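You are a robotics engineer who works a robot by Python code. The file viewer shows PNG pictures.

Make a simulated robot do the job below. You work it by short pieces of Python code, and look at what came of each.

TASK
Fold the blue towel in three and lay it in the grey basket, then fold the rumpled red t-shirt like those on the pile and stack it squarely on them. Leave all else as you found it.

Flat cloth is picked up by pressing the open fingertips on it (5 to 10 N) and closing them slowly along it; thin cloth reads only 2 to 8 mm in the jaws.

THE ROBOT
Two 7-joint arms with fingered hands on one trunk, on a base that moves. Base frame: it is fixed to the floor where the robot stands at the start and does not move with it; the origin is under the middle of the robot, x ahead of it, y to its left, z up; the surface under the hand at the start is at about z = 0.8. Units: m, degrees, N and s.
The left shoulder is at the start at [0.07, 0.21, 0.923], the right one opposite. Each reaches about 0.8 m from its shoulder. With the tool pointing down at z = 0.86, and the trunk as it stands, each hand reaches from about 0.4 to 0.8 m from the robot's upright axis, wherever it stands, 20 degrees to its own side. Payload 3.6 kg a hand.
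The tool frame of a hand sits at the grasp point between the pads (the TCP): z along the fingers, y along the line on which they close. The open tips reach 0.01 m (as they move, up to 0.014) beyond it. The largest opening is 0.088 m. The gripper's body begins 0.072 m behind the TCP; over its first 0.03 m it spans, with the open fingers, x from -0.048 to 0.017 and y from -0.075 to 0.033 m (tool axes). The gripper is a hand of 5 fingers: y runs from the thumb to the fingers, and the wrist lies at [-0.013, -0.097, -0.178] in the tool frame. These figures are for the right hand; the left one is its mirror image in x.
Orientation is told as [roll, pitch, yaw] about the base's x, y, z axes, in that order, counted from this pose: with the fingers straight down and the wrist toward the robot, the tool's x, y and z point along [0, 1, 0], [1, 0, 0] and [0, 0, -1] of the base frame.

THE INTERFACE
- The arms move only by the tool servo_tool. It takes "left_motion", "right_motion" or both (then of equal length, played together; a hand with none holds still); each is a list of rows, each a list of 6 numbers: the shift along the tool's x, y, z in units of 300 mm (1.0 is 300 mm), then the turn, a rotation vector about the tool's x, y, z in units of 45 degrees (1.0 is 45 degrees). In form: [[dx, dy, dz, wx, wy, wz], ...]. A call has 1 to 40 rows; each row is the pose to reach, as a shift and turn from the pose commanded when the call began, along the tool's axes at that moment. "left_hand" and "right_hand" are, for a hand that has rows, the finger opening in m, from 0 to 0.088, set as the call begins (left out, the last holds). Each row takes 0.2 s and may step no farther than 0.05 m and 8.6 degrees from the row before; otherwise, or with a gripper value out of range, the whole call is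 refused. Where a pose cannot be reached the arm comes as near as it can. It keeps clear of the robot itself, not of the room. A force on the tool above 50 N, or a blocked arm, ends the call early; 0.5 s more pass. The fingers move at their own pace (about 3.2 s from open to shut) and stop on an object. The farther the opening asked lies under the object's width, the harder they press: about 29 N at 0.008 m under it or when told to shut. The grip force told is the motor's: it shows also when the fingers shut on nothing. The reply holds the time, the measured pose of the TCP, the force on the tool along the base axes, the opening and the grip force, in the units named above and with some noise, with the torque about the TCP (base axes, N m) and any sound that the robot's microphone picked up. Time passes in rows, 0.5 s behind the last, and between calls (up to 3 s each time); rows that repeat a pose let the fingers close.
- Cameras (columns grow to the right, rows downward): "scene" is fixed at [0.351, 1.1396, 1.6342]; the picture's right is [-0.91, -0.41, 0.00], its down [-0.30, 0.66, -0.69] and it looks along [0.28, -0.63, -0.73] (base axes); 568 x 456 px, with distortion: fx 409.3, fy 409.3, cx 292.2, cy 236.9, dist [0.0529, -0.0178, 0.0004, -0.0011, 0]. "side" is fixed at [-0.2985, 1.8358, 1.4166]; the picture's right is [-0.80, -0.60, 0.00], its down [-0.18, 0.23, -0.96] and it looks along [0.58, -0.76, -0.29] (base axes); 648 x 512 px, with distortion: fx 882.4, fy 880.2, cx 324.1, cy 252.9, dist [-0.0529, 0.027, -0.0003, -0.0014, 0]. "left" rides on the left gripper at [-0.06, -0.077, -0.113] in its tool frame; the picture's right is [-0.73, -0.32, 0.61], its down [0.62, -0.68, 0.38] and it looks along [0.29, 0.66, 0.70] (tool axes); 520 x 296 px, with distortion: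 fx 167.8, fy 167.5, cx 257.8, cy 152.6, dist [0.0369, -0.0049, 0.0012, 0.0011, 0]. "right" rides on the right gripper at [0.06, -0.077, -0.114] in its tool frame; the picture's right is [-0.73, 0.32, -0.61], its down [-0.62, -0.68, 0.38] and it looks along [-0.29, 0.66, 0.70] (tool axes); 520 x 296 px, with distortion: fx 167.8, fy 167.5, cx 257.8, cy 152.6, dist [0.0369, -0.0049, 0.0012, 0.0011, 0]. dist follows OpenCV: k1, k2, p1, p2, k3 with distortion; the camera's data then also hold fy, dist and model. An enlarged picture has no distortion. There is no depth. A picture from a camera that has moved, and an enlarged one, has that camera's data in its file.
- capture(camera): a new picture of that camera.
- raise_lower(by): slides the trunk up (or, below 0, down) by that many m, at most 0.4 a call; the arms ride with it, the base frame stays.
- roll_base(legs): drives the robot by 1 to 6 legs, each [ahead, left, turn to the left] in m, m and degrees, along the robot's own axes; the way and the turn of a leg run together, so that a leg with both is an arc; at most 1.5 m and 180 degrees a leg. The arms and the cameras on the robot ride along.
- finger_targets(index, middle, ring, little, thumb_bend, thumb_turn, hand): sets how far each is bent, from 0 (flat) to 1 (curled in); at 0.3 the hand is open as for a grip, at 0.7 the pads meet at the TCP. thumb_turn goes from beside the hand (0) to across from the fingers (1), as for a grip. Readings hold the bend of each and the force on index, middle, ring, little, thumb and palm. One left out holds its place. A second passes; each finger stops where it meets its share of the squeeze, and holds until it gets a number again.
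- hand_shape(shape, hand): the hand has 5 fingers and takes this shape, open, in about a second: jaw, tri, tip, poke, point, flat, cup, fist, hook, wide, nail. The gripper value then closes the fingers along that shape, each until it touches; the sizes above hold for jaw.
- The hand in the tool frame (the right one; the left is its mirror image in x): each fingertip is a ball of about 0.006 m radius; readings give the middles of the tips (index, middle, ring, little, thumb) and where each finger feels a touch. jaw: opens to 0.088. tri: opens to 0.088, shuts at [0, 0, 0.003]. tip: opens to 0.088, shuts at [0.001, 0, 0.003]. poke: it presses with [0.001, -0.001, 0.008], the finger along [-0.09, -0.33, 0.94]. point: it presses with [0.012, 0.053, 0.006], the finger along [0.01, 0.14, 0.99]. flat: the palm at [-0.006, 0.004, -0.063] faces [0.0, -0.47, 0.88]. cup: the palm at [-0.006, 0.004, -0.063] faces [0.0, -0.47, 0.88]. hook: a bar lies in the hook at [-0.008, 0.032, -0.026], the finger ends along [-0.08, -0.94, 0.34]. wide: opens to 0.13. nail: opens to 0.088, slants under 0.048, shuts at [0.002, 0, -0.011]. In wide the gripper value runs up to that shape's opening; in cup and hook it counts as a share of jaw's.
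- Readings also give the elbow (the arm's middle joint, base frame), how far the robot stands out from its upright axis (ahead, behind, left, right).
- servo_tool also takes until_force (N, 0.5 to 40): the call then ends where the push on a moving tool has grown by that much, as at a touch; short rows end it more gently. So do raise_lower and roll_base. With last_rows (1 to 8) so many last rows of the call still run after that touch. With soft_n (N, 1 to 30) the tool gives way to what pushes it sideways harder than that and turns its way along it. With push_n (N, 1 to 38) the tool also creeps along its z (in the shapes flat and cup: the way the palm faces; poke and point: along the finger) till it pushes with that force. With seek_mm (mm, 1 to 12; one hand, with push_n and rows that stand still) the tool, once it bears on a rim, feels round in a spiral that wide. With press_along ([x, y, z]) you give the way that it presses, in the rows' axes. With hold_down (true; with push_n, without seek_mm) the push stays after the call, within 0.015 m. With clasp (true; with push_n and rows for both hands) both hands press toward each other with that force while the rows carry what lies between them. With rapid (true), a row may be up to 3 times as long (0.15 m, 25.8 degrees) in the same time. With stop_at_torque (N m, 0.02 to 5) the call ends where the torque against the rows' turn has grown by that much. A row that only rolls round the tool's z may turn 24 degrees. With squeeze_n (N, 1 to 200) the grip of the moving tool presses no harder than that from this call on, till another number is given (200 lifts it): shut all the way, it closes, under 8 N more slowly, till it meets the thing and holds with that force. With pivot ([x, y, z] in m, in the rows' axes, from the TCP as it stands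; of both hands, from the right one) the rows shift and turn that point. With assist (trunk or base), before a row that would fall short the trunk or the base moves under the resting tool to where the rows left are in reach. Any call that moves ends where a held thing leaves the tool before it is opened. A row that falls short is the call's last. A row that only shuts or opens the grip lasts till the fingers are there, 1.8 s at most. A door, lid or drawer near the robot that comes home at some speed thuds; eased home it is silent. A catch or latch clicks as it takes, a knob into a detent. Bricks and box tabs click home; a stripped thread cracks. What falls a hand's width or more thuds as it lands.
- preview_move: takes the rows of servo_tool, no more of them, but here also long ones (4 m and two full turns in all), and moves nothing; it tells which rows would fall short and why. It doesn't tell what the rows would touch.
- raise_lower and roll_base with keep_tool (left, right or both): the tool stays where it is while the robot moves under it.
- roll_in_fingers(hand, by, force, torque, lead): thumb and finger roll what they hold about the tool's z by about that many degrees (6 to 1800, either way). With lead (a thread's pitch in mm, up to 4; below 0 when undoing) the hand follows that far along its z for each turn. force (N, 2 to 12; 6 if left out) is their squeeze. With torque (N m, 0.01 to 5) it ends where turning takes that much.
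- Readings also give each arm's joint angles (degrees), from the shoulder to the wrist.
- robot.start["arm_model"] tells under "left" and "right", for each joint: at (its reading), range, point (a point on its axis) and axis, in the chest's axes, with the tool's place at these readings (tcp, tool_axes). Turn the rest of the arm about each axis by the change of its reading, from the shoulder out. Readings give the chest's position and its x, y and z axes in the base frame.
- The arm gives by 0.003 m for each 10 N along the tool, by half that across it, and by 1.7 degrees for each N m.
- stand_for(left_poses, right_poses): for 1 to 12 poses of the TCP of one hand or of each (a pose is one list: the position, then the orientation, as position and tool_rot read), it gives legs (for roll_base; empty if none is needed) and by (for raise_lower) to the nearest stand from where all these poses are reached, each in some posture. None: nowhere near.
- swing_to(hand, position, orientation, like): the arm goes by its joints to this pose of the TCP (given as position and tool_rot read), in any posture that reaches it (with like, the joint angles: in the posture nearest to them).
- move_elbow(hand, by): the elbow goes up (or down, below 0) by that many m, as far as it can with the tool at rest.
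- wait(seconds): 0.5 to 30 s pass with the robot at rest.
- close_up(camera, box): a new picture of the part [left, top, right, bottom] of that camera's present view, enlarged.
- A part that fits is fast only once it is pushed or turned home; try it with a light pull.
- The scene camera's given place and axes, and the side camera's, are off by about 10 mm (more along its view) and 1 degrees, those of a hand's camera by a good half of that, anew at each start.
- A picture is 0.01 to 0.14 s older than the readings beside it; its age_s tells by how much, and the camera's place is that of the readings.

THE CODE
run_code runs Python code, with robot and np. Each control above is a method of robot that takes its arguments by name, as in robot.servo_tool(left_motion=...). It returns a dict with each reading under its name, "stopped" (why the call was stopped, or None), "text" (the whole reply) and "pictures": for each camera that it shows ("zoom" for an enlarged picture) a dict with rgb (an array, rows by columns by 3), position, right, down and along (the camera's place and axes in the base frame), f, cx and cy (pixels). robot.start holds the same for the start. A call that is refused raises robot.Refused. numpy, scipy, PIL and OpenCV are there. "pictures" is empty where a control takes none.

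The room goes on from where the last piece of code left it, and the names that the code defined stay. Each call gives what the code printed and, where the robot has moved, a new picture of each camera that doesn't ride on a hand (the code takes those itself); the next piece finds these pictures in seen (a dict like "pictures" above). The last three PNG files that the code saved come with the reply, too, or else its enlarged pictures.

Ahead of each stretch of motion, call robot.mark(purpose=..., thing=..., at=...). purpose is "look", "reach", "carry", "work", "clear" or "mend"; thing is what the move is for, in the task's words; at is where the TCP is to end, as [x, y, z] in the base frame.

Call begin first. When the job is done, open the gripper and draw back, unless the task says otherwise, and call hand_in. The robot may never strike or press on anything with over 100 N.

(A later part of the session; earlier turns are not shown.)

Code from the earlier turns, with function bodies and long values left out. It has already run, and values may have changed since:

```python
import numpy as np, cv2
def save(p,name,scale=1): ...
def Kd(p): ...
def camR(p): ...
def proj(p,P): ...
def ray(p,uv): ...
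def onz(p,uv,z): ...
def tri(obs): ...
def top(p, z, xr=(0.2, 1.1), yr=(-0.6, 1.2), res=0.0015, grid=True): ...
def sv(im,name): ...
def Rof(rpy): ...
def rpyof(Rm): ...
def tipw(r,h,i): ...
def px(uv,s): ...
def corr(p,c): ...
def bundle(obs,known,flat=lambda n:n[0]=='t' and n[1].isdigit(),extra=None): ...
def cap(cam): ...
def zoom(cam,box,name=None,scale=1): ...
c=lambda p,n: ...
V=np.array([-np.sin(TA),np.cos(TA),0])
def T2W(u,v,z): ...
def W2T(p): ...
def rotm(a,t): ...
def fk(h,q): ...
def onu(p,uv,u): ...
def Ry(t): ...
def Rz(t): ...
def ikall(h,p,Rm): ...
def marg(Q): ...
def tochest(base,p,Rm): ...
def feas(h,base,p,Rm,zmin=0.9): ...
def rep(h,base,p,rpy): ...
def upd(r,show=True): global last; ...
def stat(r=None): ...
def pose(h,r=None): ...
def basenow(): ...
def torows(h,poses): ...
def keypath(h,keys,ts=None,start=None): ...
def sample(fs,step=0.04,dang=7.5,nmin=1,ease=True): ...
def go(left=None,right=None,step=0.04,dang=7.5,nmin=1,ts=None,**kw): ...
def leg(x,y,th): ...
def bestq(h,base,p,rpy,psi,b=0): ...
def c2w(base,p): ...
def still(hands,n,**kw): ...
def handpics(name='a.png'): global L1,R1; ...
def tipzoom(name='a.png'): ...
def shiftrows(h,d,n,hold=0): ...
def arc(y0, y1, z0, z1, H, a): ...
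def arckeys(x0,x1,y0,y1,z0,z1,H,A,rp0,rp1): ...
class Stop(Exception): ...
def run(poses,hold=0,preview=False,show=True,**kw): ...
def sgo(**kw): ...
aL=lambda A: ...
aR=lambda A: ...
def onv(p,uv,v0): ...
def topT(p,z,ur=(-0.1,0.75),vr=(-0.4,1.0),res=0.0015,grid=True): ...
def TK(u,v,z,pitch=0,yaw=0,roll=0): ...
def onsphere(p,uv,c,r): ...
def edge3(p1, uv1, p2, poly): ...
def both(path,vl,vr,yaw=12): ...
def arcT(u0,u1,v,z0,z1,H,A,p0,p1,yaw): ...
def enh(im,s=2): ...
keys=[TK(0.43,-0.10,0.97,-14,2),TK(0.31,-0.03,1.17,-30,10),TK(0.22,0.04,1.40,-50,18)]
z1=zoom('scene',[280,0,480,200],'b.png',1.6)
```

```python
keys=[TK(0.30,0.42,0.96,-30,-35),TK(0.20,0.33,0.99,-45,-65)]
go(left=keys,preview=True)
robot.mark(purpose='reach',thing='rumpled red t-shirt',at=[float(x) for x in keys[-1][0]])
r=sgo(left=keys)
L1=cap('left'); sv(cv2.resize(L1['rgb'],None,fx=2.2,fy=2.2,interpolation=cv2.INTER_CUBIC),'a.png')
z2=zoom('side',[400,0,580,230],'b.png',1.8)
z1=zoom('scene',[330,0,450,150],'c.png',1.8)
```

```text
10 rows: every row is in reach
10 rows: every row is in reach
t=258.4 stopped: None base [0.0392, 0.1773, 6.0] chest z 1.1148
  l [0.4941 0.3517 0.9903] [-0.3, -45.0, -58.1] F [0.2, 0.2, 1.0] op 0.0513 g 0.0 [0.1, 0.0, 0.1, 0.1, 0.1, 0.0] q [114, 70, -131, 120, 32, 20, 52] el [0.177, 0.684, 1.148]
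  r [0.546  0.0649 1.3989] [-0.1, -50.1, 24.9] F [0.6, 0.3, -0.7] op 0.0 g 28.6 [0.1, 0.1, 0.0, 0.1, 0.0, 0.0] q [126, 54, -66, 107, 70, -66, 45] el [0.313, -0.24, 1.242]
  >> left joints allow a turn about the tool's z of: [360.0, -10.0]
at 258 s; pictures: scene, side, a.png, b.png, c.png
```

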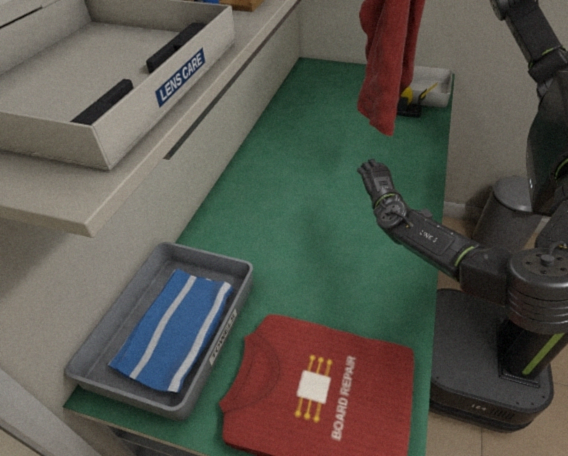

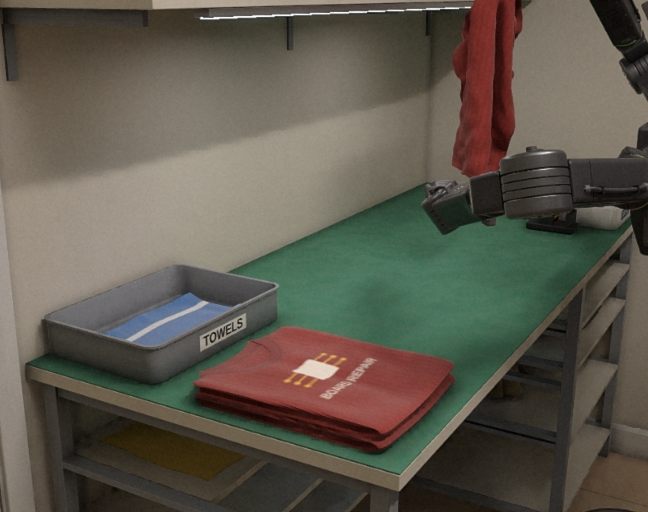

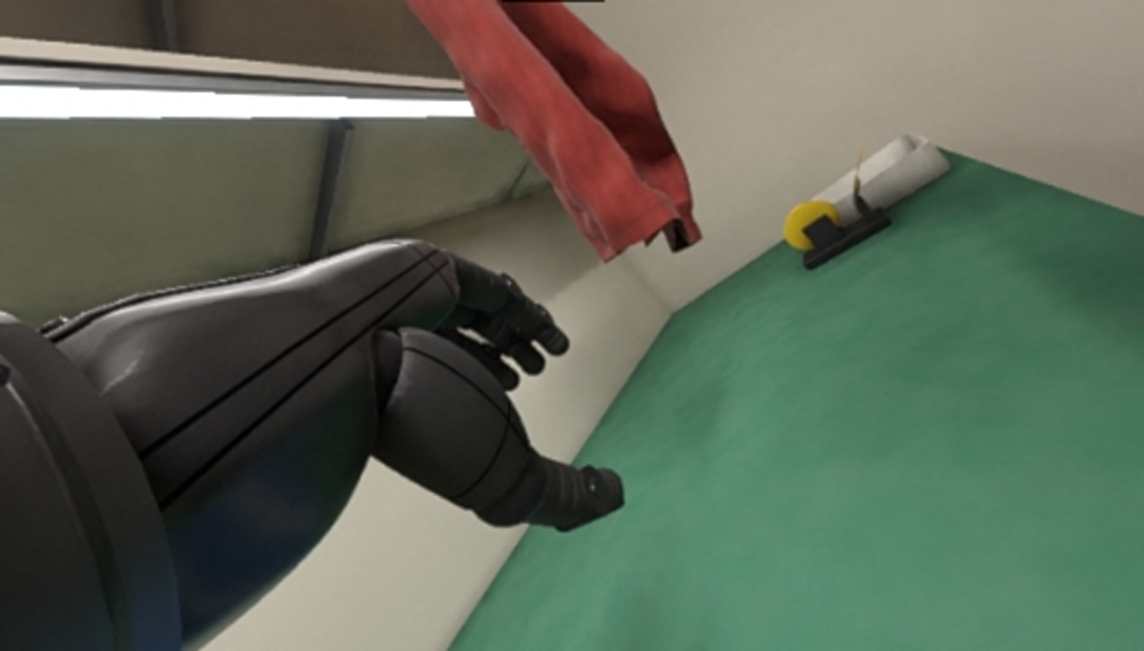

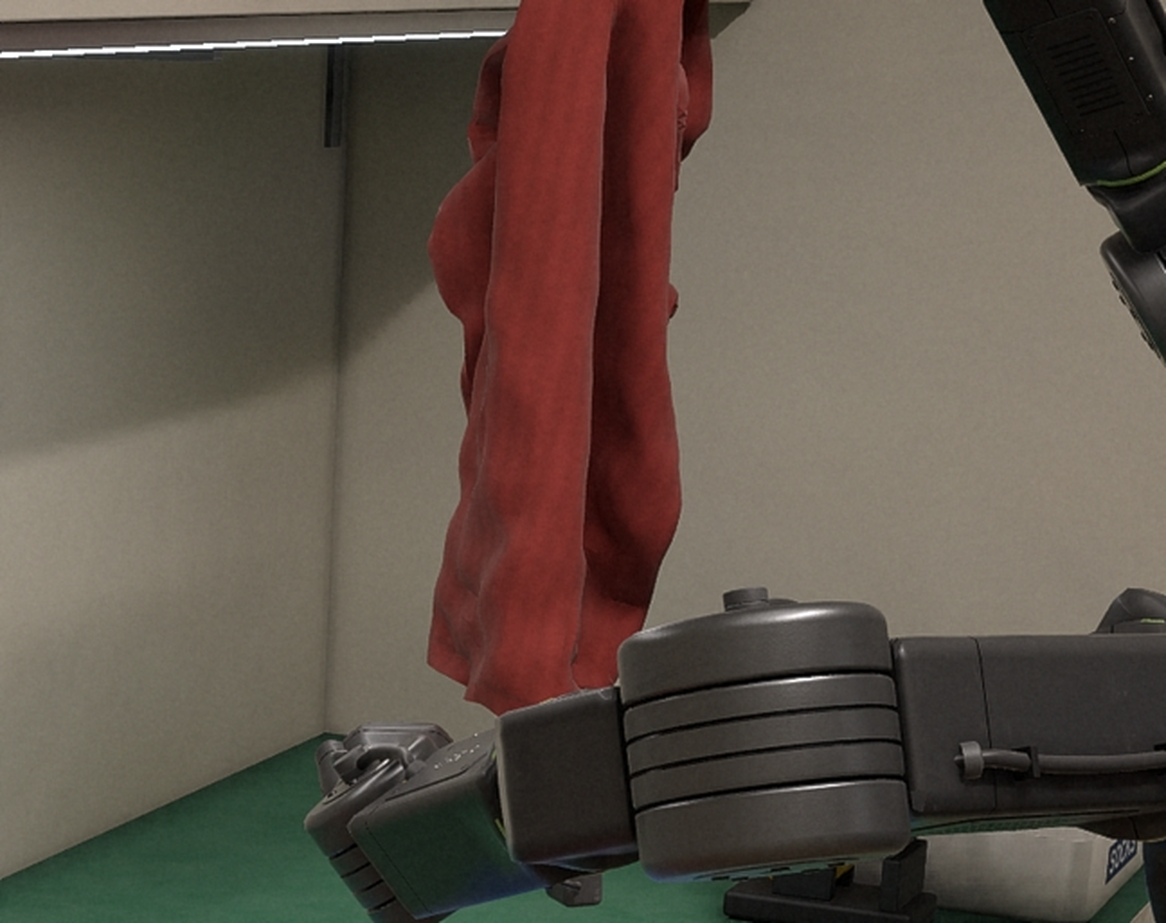

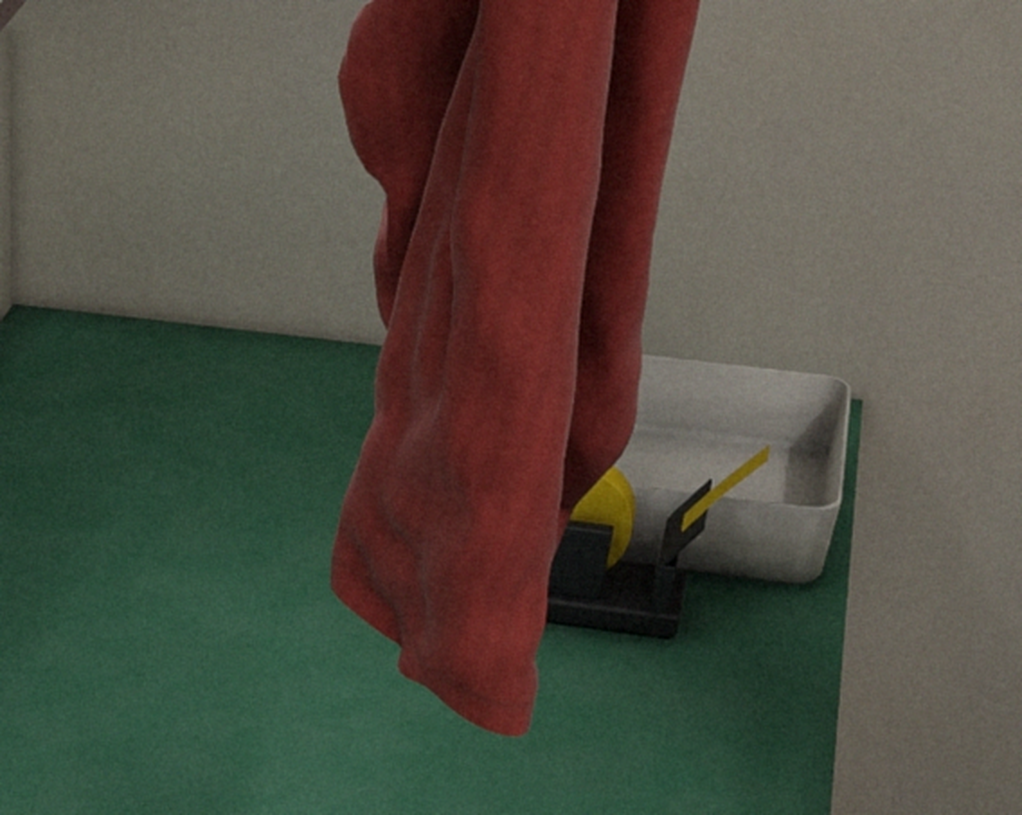

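```python
zl=zoom('left',[245,55,345,135],'a.png',2.2)
zl2=zoom('left',[170,0,350,130],'b.png',2.2)
for a,b in [((610,260),(332,585)),((675,215),(525,733)),((645,245),(402,670))]:
    o=tri([(L1,px(a,2.2)),(z1,px(b,1.8))]); print(W2T(o[0]),o[1])
```

```text
[0.2928 0.0725 1.0347] [array([-0.2,  0.5]), array([ 1. , -0.7])]
[0.1819 0.1619 1.022 ] [array([-0.3,  0.6]), array([ 0.9, -0.3])]
[0.2429 0.1079 1.0182] [array([-1.6,  3.8]), array([ 7.9, -4.1])]
at 258 s; pictures: a.png, b.png
```

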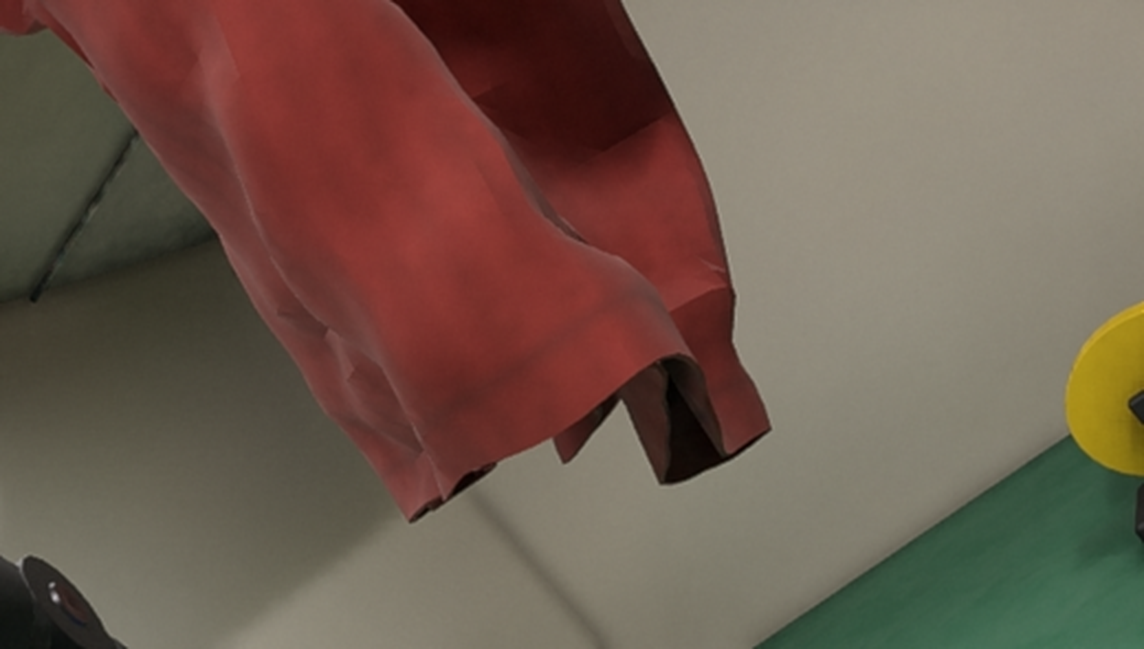

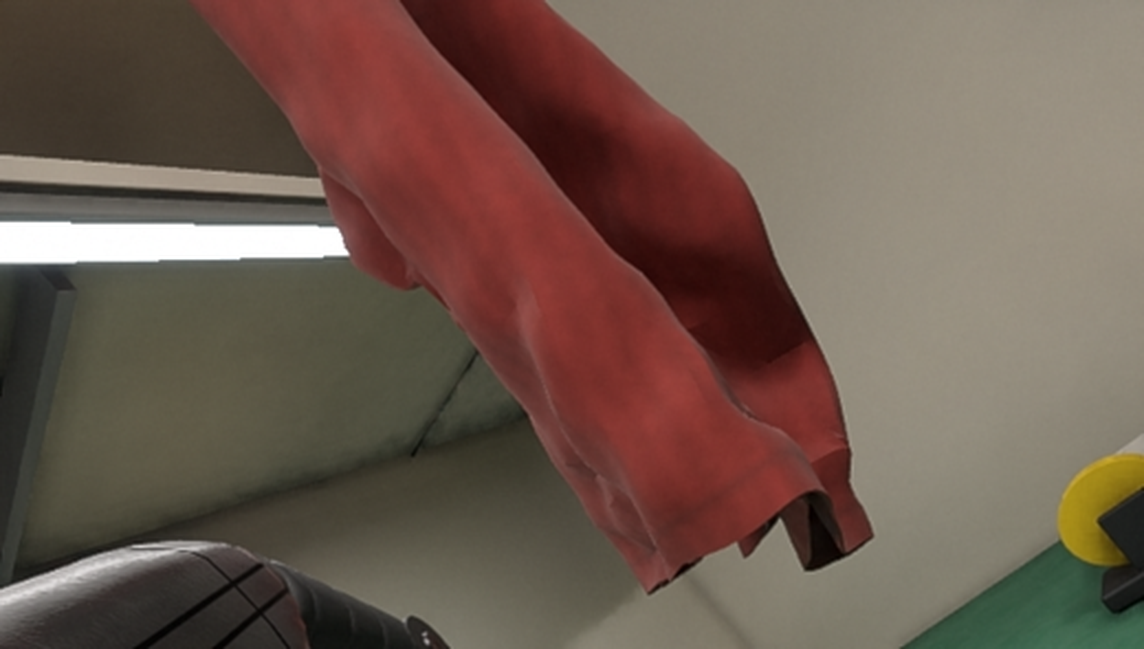

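```python
keys=[TK(0.16,0.25,1.035,-15,-10,-55),TK(0.175,0.19,1.048,0,15,-80),TK(0.192,0.135,1.048,0,15,-80)]
go(left=keys,preview=True)
for k in keys+[TK(0.2,0.3,1.3,0,15,-80),TK(0.2,0.3,1.5,0,15,-80),TK(0.2,0.3,1.55,-20,15,-80)]:
    print(rep('left',basenow(),k[0],k[1]))
print(np.round(Rof(keys[-1][1]),2))
print(rpyof(pose('left')[1]))
```

```text
16 rows: every row is in reach
 b0[40..110]m6 b1[40..100]m6 b2[105..140]m6 b3[119..140]m6 q4=137
 q4=141
 b0[45..145]m10 q4=133
 b0[40..105]m19 b1[40..105]m19 b2[85..135]m19 b3[85..135]m19 q4=124
 b0[50..105]m26 b1[50..105]m26 b2[50..115]m11 b3[50..115]m11 q4=85
 b0[29..105]m29 b1[29..105]m29 b2[55..115]m9 b3[55..115]m9 q4=80
[[-0.06  0.93  0.36]
 [ 0.16  0.37 -0.92]
 [-0.98 -0.   -0.17]]
[ -0.3 -45.  -58.1]
at 258 s; pictures: scene, side
```

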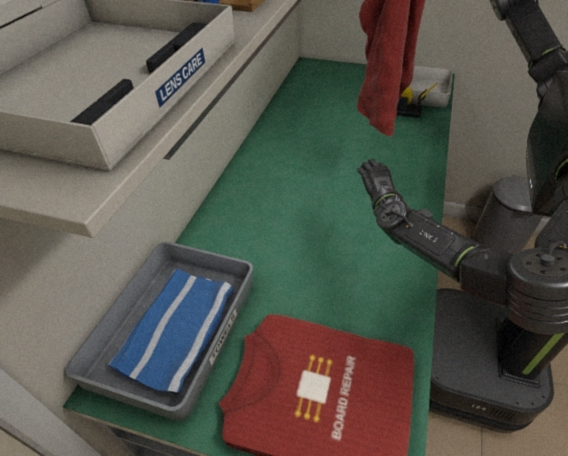

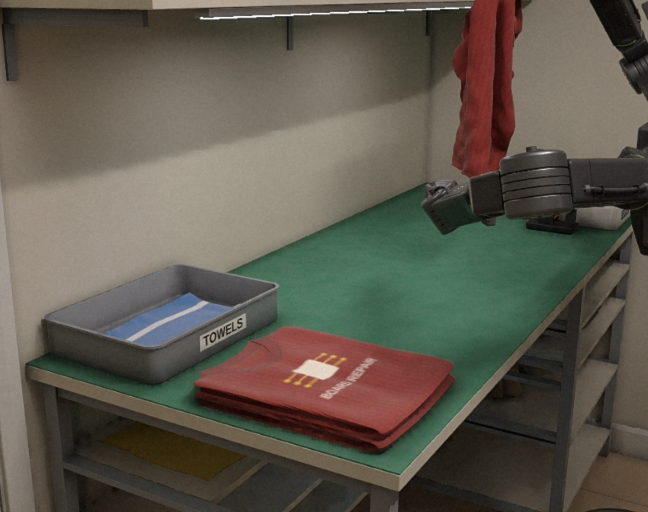

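```python
keys=[TK(0.19,0.26,1.03,-15,-18,-50),TK(0.185,0.20,1.048,0,5,-78),TK(0.192,0.135,1.048,0,8,-80)]
robot.mark(purpose='reach',thing='hem of the red t-shirt',at=[float(x) for x in keys[-1][0]])
r=sgo(left=keys,left_hand=0.075,step=0.03,dang=8)
L1=cap('left'); sv(cv2.resize(L1['rgb'],None,fx=2.2,fy=2.2,interpolation=cv2.INTER_CUBIC),'a.png')
z1=zoom('scene',[330,40,450,190],'c.png',1.8)
```

```text
16 rows: every row is in reach
t=262.2 stopped: None base [0.0391, 0.1773, 6.1] chest z 1.1136
  l [0.5085 0.1564 1.0481] [-80.2, -0.3, 14.6] F [1.4, 0.0, -0.4] op 0.0747 g 0.0 [0.0, 0.0, 0.0, 0.0, 0.0, 0.0] q [65, 38, -74, 132, 7, -49, 150] el [0.303, 0.584, 1.01]
  r [0.5458 0.0642 1.3989] [-0.1, -50.1, 24.9] F [0.3, 0.3, -0.9] op 0.0 g 29.1 [0.0, 0.0, 0.1, 0.0, 0.0, 0.0] q [126, 54, -66, 107, 70, -66, 45] el [0.313, -0.239, 1.242]
  >> left joints allow a turn about the tool's z of: [350.0, -80.0]
at 263 s; pictures: scene, side, a.png, c.png
```

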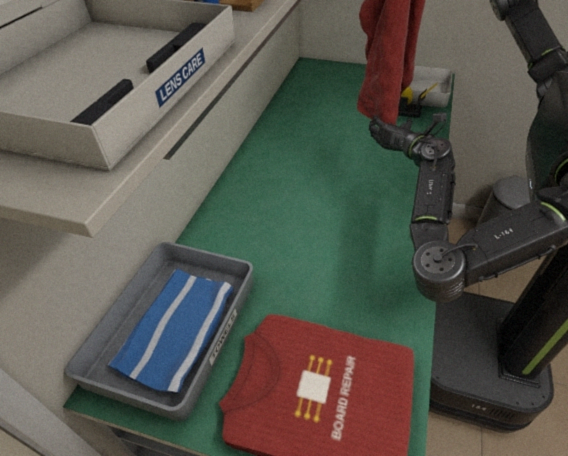

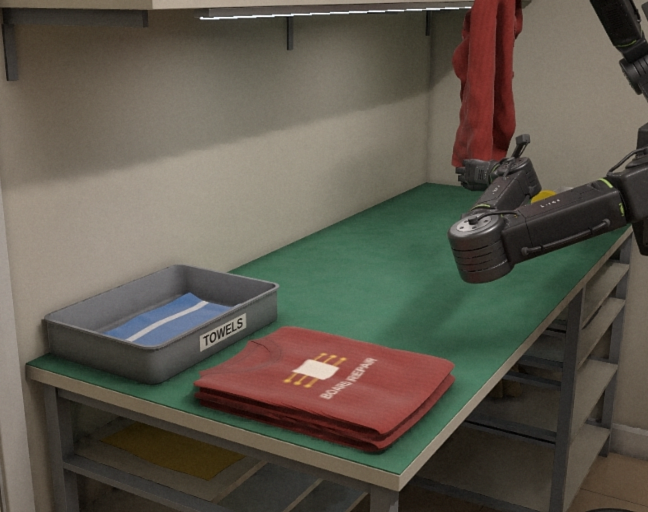

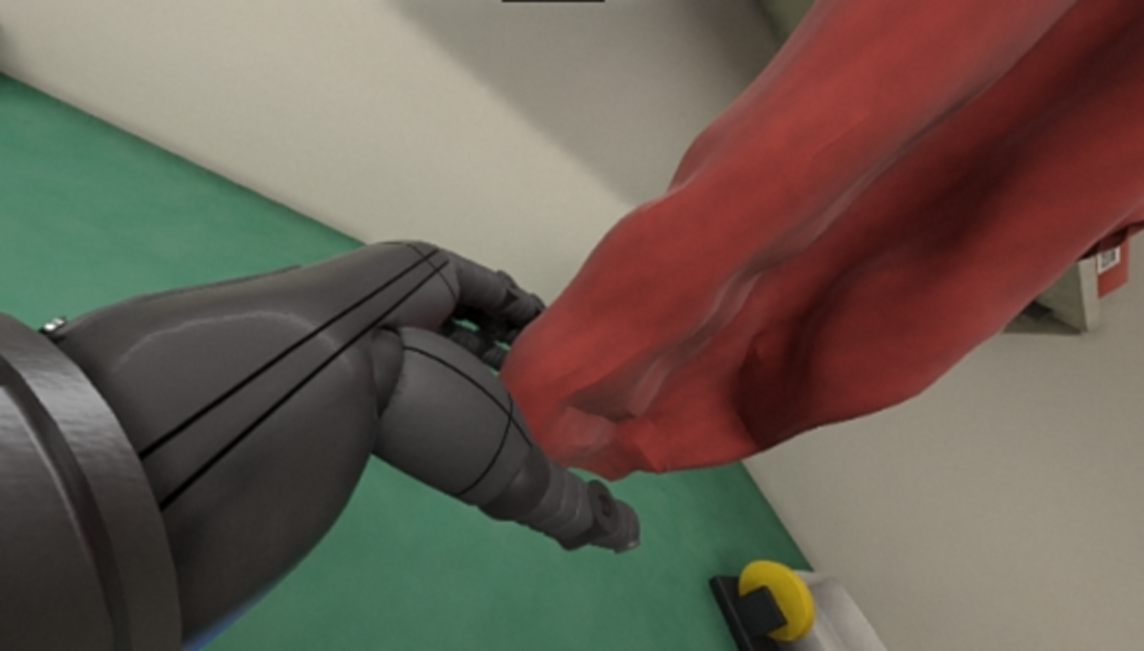

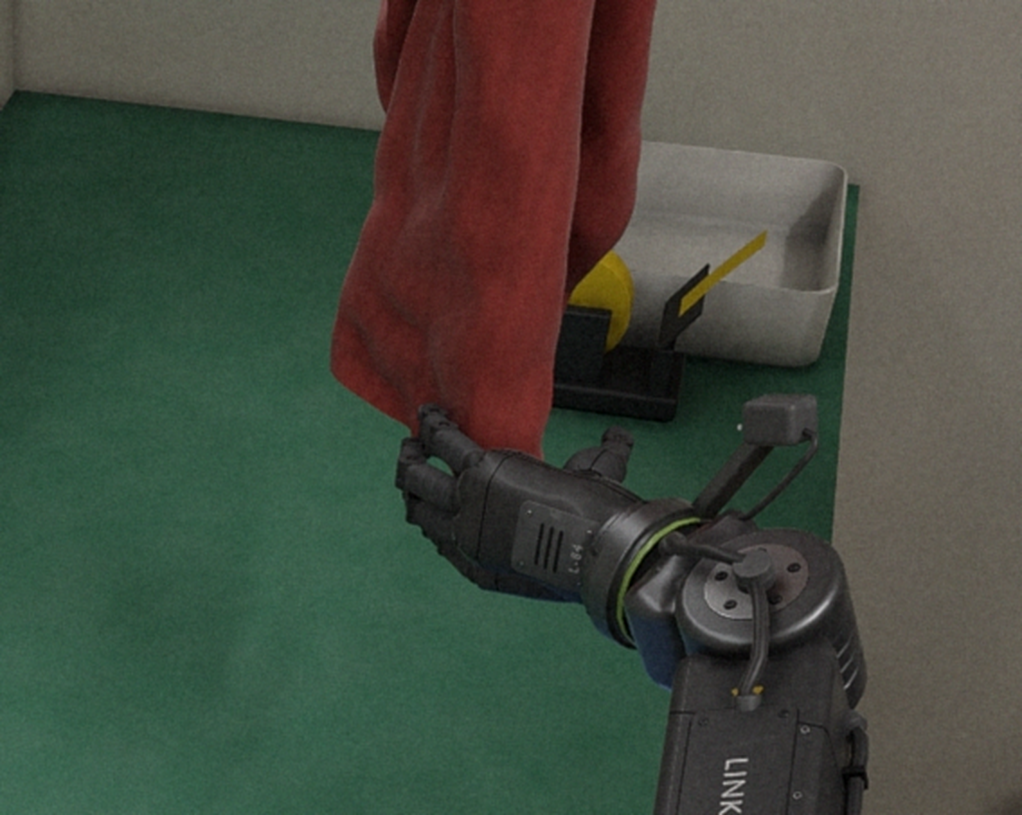

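```python
r=run({'left':shiftrows('left',-0.010*V+np.array([0,0,0.003]),3,9)},left_hand=0.0)
zl=zoom('left',[170,70,370,250],'a.png',2)
kl=[TK(0.205,0.20,1.10,0,5,-78),TK(0.22,0.26,1.25,0,0,-75),TK(0.22,0.20,1.43,-8,0,-75)]
kr=[TK(0.22,0.01,1.36,-48,18),TK(0.22,-0.02,1.27,-42,20),TK(0.22,0.02,1.15,-35,25)]
go(left=kl,right=kr,preview=True,ts=[1,2,3])
```

```text
t=267.0 stopped: None base [0.0392, 0.1773, 6.0] chest z 1.1136
  l [0.5101 0.1469 1.0506] [-80.1, -0.3, 14.6] F [1.6, -0.5, -0.7] op 0.0 g 28.9 [0.1, 0.0, 0.0, 0.0, 0.1, 0.1] q [65, 36, -74, 131, 7, -50, 149] el [0.31, 0.575, 1.009]
  r [0.5461 0.0639 1.3988] [-0.1, -50.1, 24.9] F [-0.1, 0.3, -0.4] op 0.0 g 28.9 [0.0, 0.0, 0.1, 0.0, 0.0, 0.0] q [126, 54, -66, 107, 70, -66, 45] el [0.313, -0.239, 1.242]
  >> left_mean force: [1.62, -0.4, -0.87] | right_mean force: [0.11, 0.28, -0.84] | left joints allow a turn about the tool's z of: [350.0, -80.0]
13 rows: every row is in reach
at 267 s; pictures: scene, side, a.png
```

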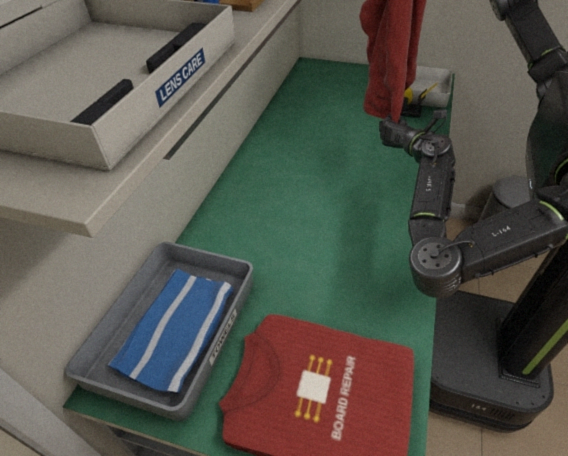

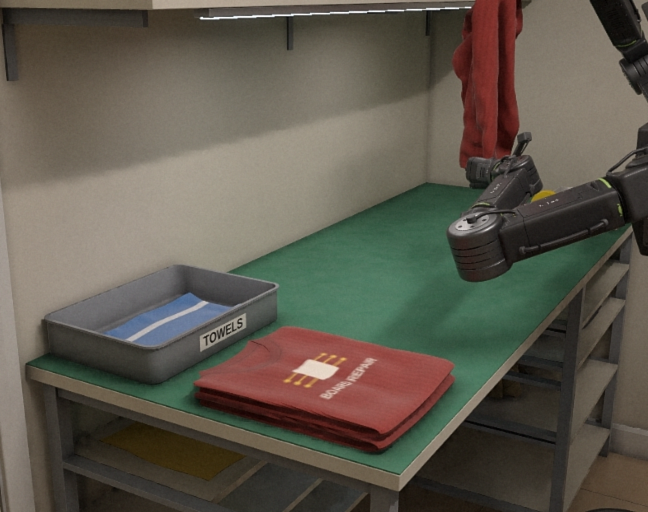

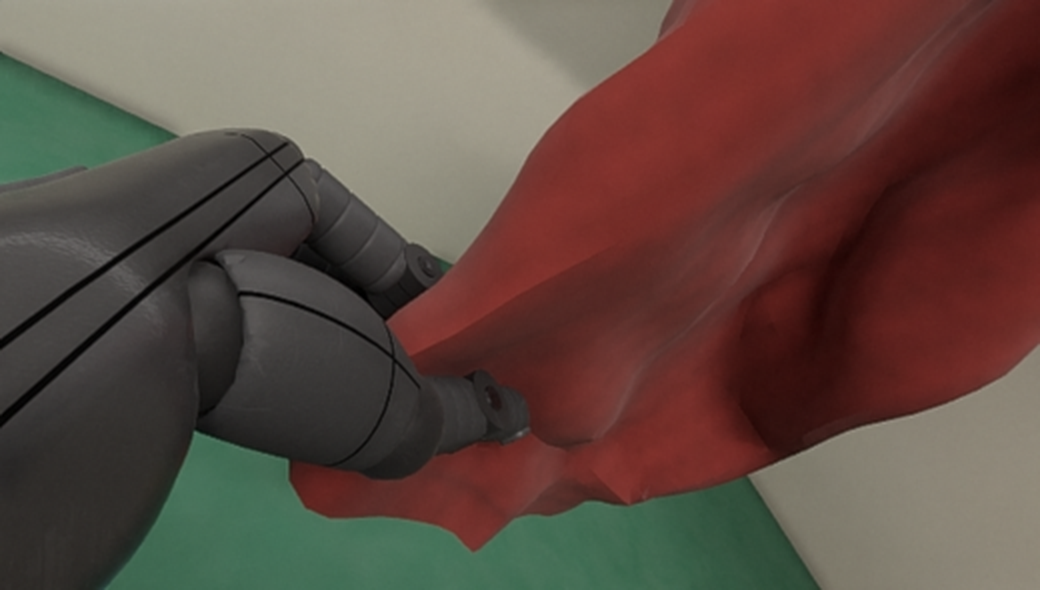

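```python
robot.mark(purpose='work',thing='red t-shirt',at=[float(x) for x in kl[-1][0]])
r=sgo(left=kl,right=kr,ts=[1,2,3],step=0.035)
z2=zoom('side',[380,0,600,260],'b.png',1.8)
handpics('a.png')
```

```text
14 rows: every row is in reach
t=270.8 stopped: None base [0.0391, 0.1773, 6.0] chest z 1.1145
  l [0.5298 0.2234 1.4296] [-74.9, -8.0, 6.7] F [1.6, -0.8, -2.7] op 0.0 g 28.8 [0.0, 0.0, 0.1, 0.1, 0.0, 0.1] q [124, 37, -72, 90, 98, -46, 95] el [0.278, 0.576, 1.269]
  r [0.5496 0.046  1.1508] [-0.1, -34.8, 31.6] F [0.3, 0.7, 0.5] op 0.0 g 29.1 [0.1, 0.0, 0.0, 0.0, 0.0, 0.0] q [103, 75, -76, 132, 65, -50, 47] el [0.266, -0.302, 1.146]
  >> left joints allow a turn about the tool's z of: [120.0, -60.0] | right joints allow a turn about the tool's z of: [40.0, -140.0]
at 272 s; pictures: scene, side, b.png, a.png
```

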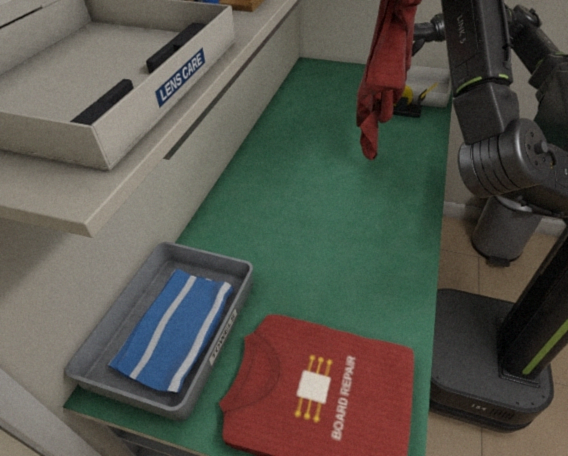

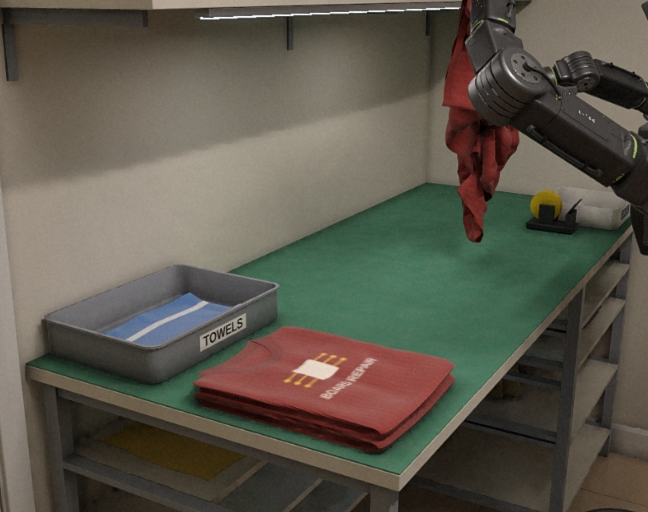

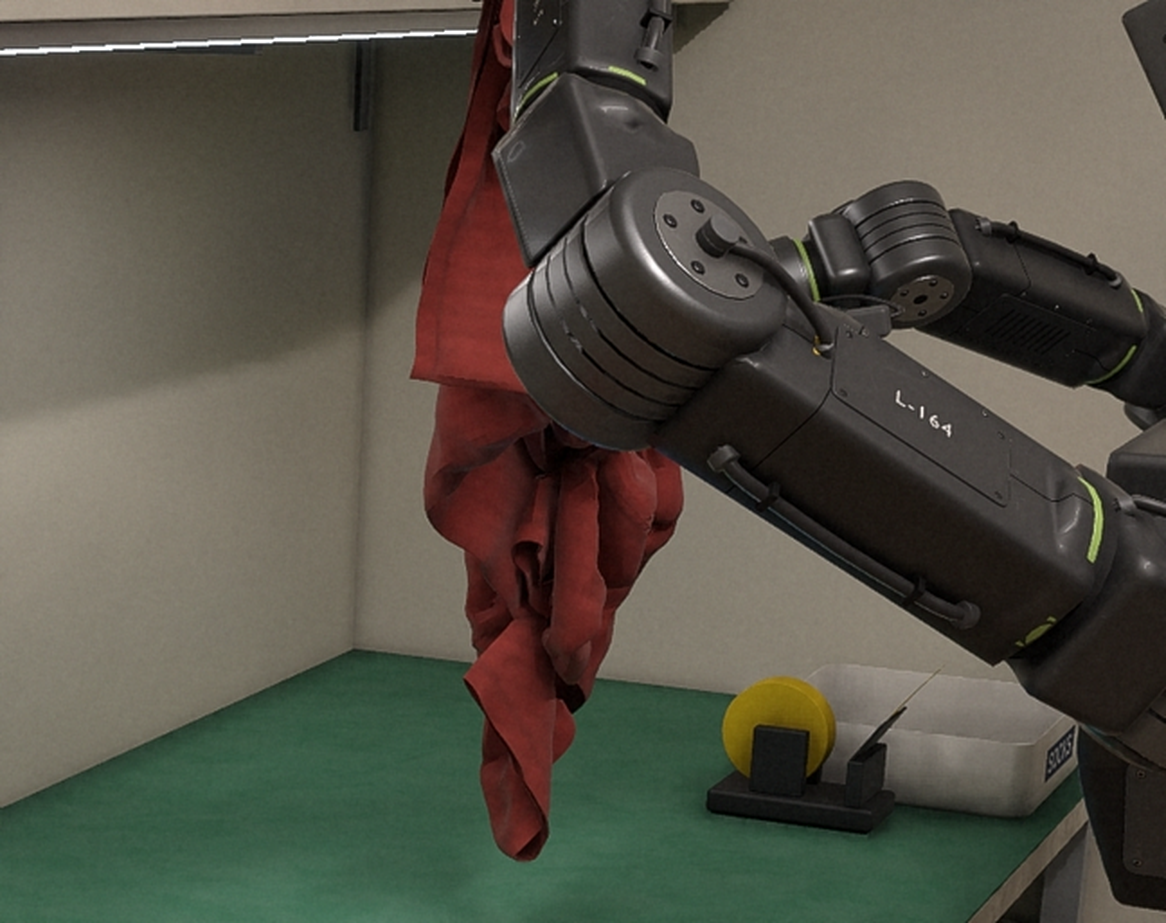

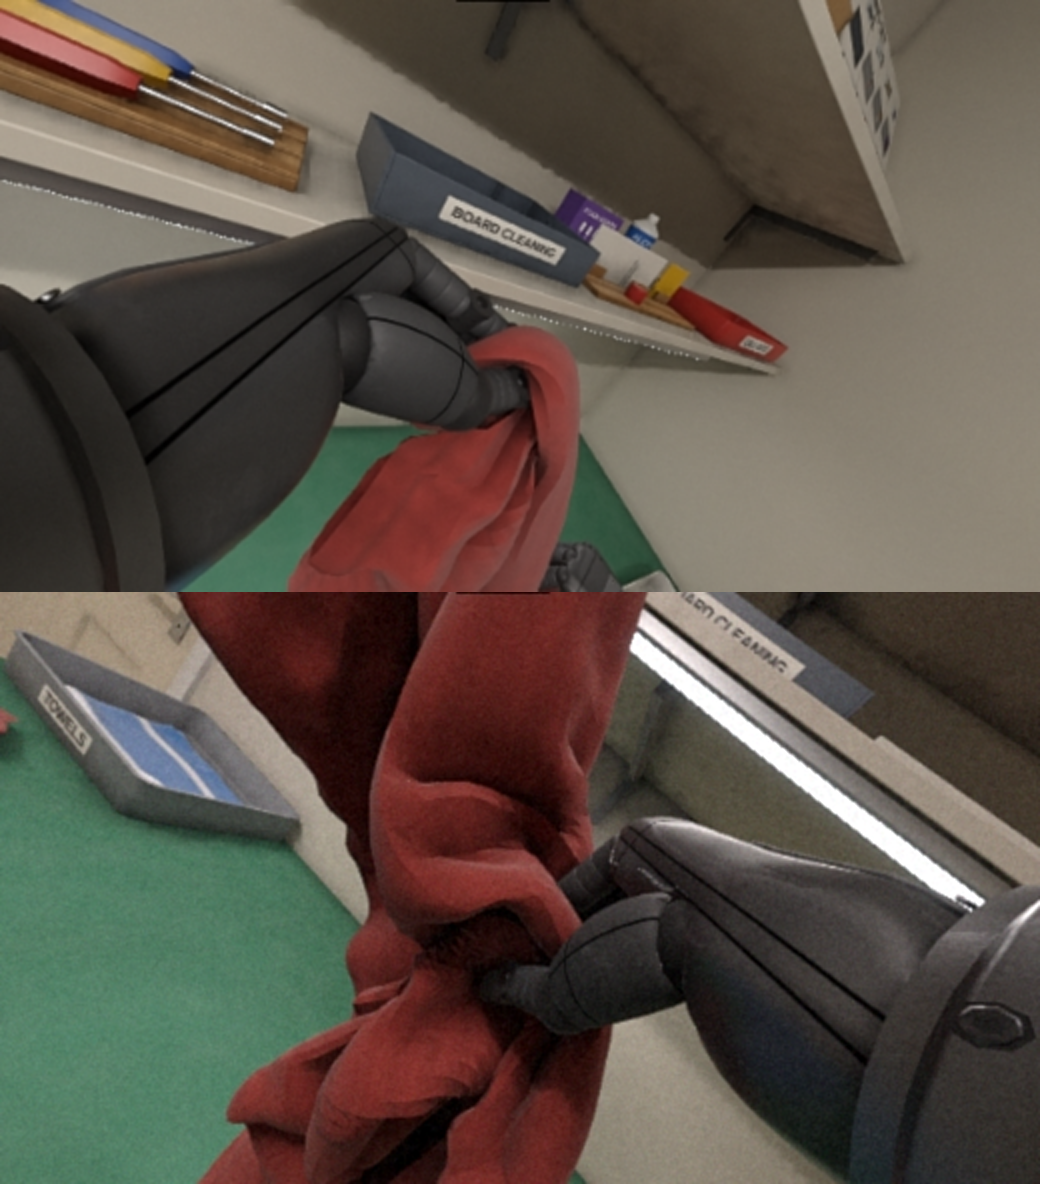

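```python
kr=[TK(0.215,0.01,1.152,-35,25),TK(0.19,-0.05,1.15,-35,28),TK(0.15,-0.14,1.10,-35,40)]
robot.mark(purpose='clear',thing='red t-shirt',at=[float(x) for x in kr[-1][0]])
r=sgo(right=kr,ts=[3,5,7],nmin=12,right_hand=0.06)
z2=zoom('side',[380,0,600,300],'b.png',1.8)
z1=zoom('scene',[310,0,450,220],'c.png',1.8)
handpics('a.png')
```

```text
12 rows: every row is in reach
t=276.1 stopped: None base [0.0392, 0.1773, 6.0] chest z 1.1141
  l [0.5299 0.223  1.4296] [-75.0, -8.0, 6.7] F [1.4, -0.1, -2.1] op 0.0 g 28.6 [0.0, 0.0, 0.0, 0.0, 0.1, 0.1] q [124, 37, -72, 90, 98, -46, 95] el [0.278, 0.576, 1.269]
  r [ 0.5001 -0.1215  1.0981] [0.0, -35.6, 46.5] F [0.9, 0.3, 0.3] op 0.0609 g 0.0 [0.0, 0.0, 0.0, 0.1, 0.0, 0.0] q [105, 106, -87, 120, 133, -42, -38] el [0.111, -0.334, 1.101]
  >> right joints allow a turn about the tool's z of: [90.0, -60.0]
at 279 s; pictures: scene, side, b.png, c.png, a.png
```

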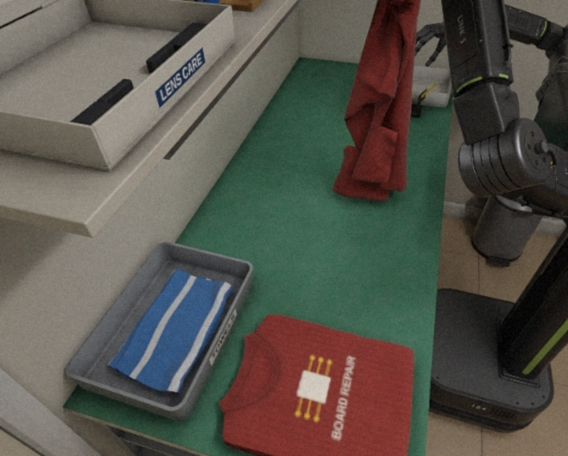

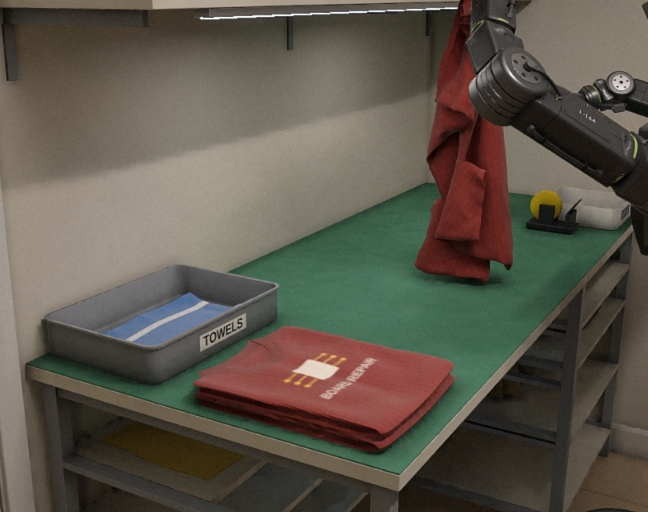

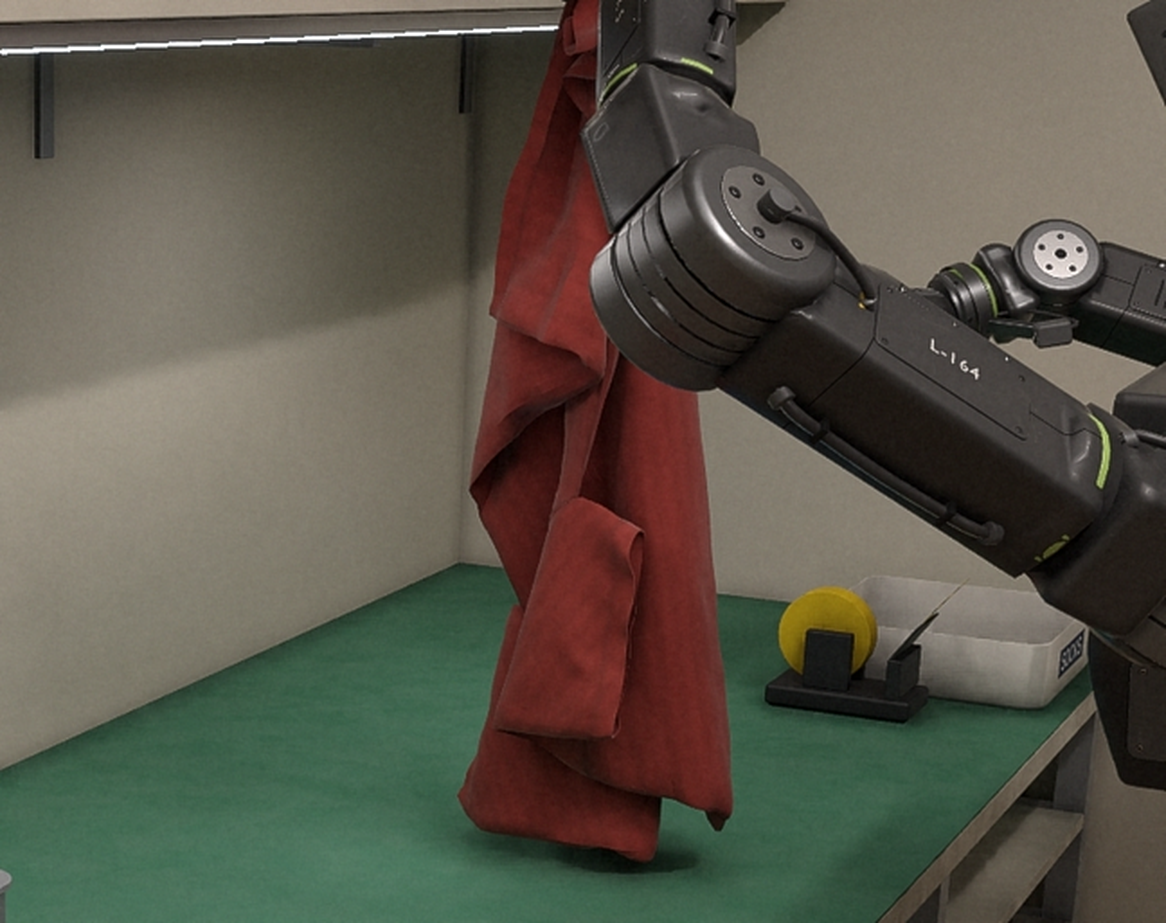

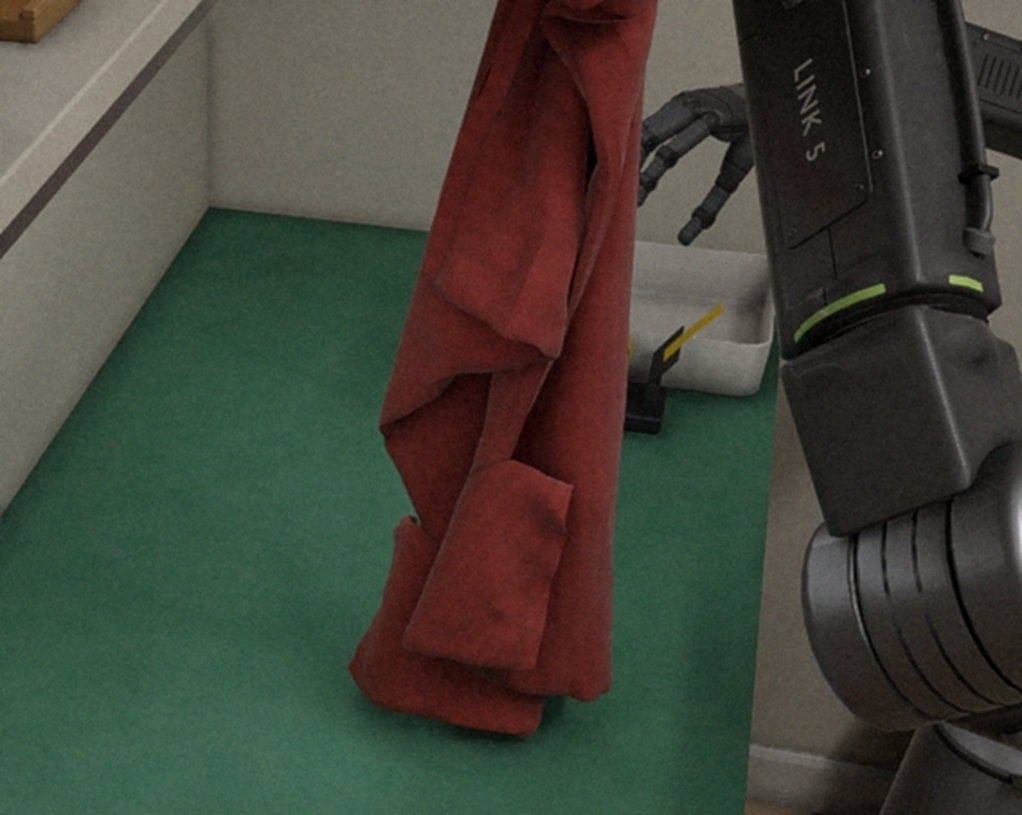

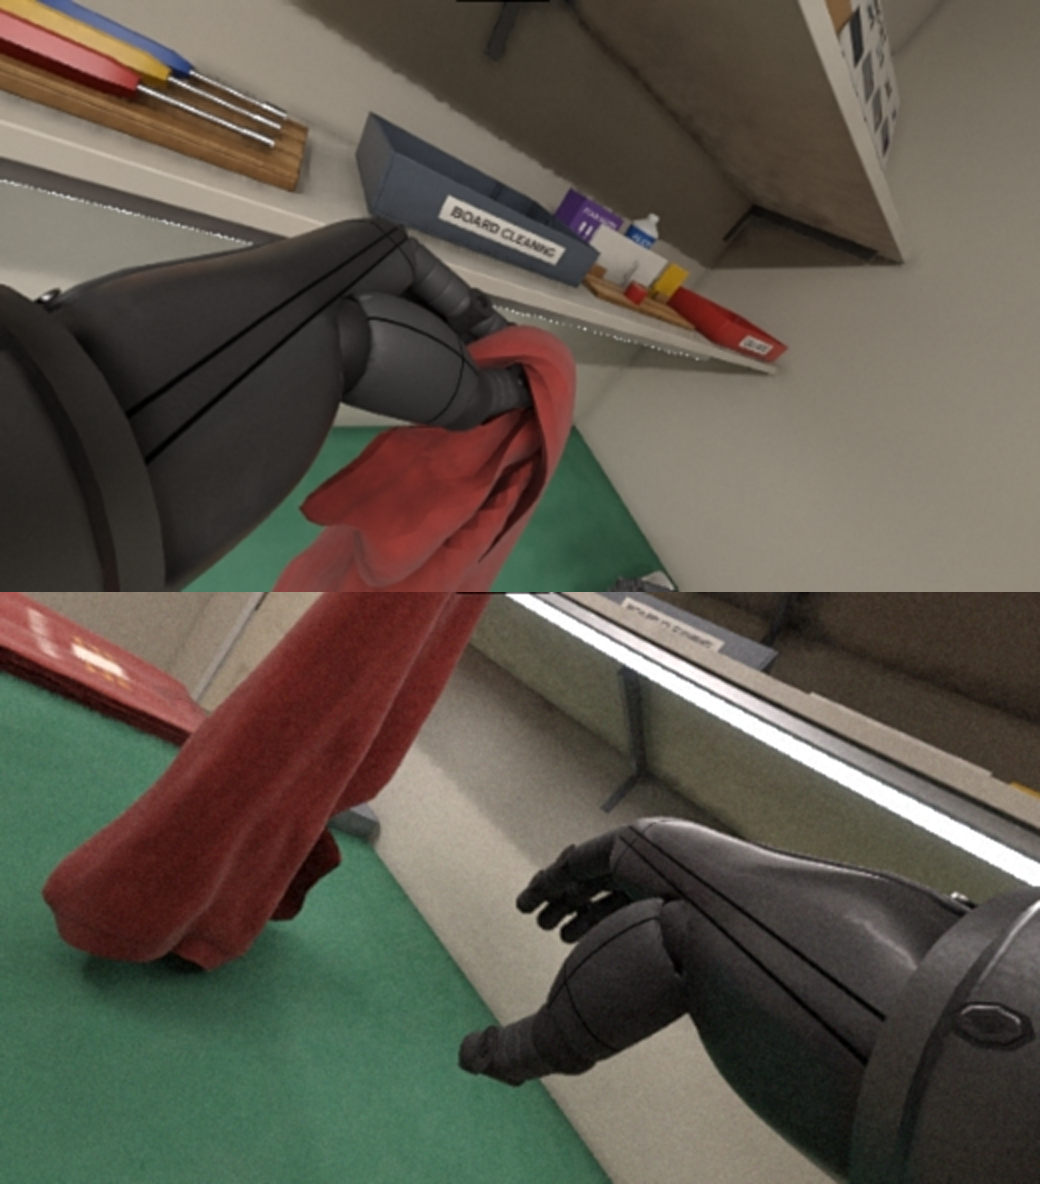

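```python
za=zoom('right',[0,50,220,210],'a.png',2.2)
zb=zoom('left',[120,150,310,296],'b.png',2.2)
zc=zoom('side',[420,0,520,130],'c.png',1.9)
```

```text
at 280 s; pictures: a.png, b.png, c.png
```

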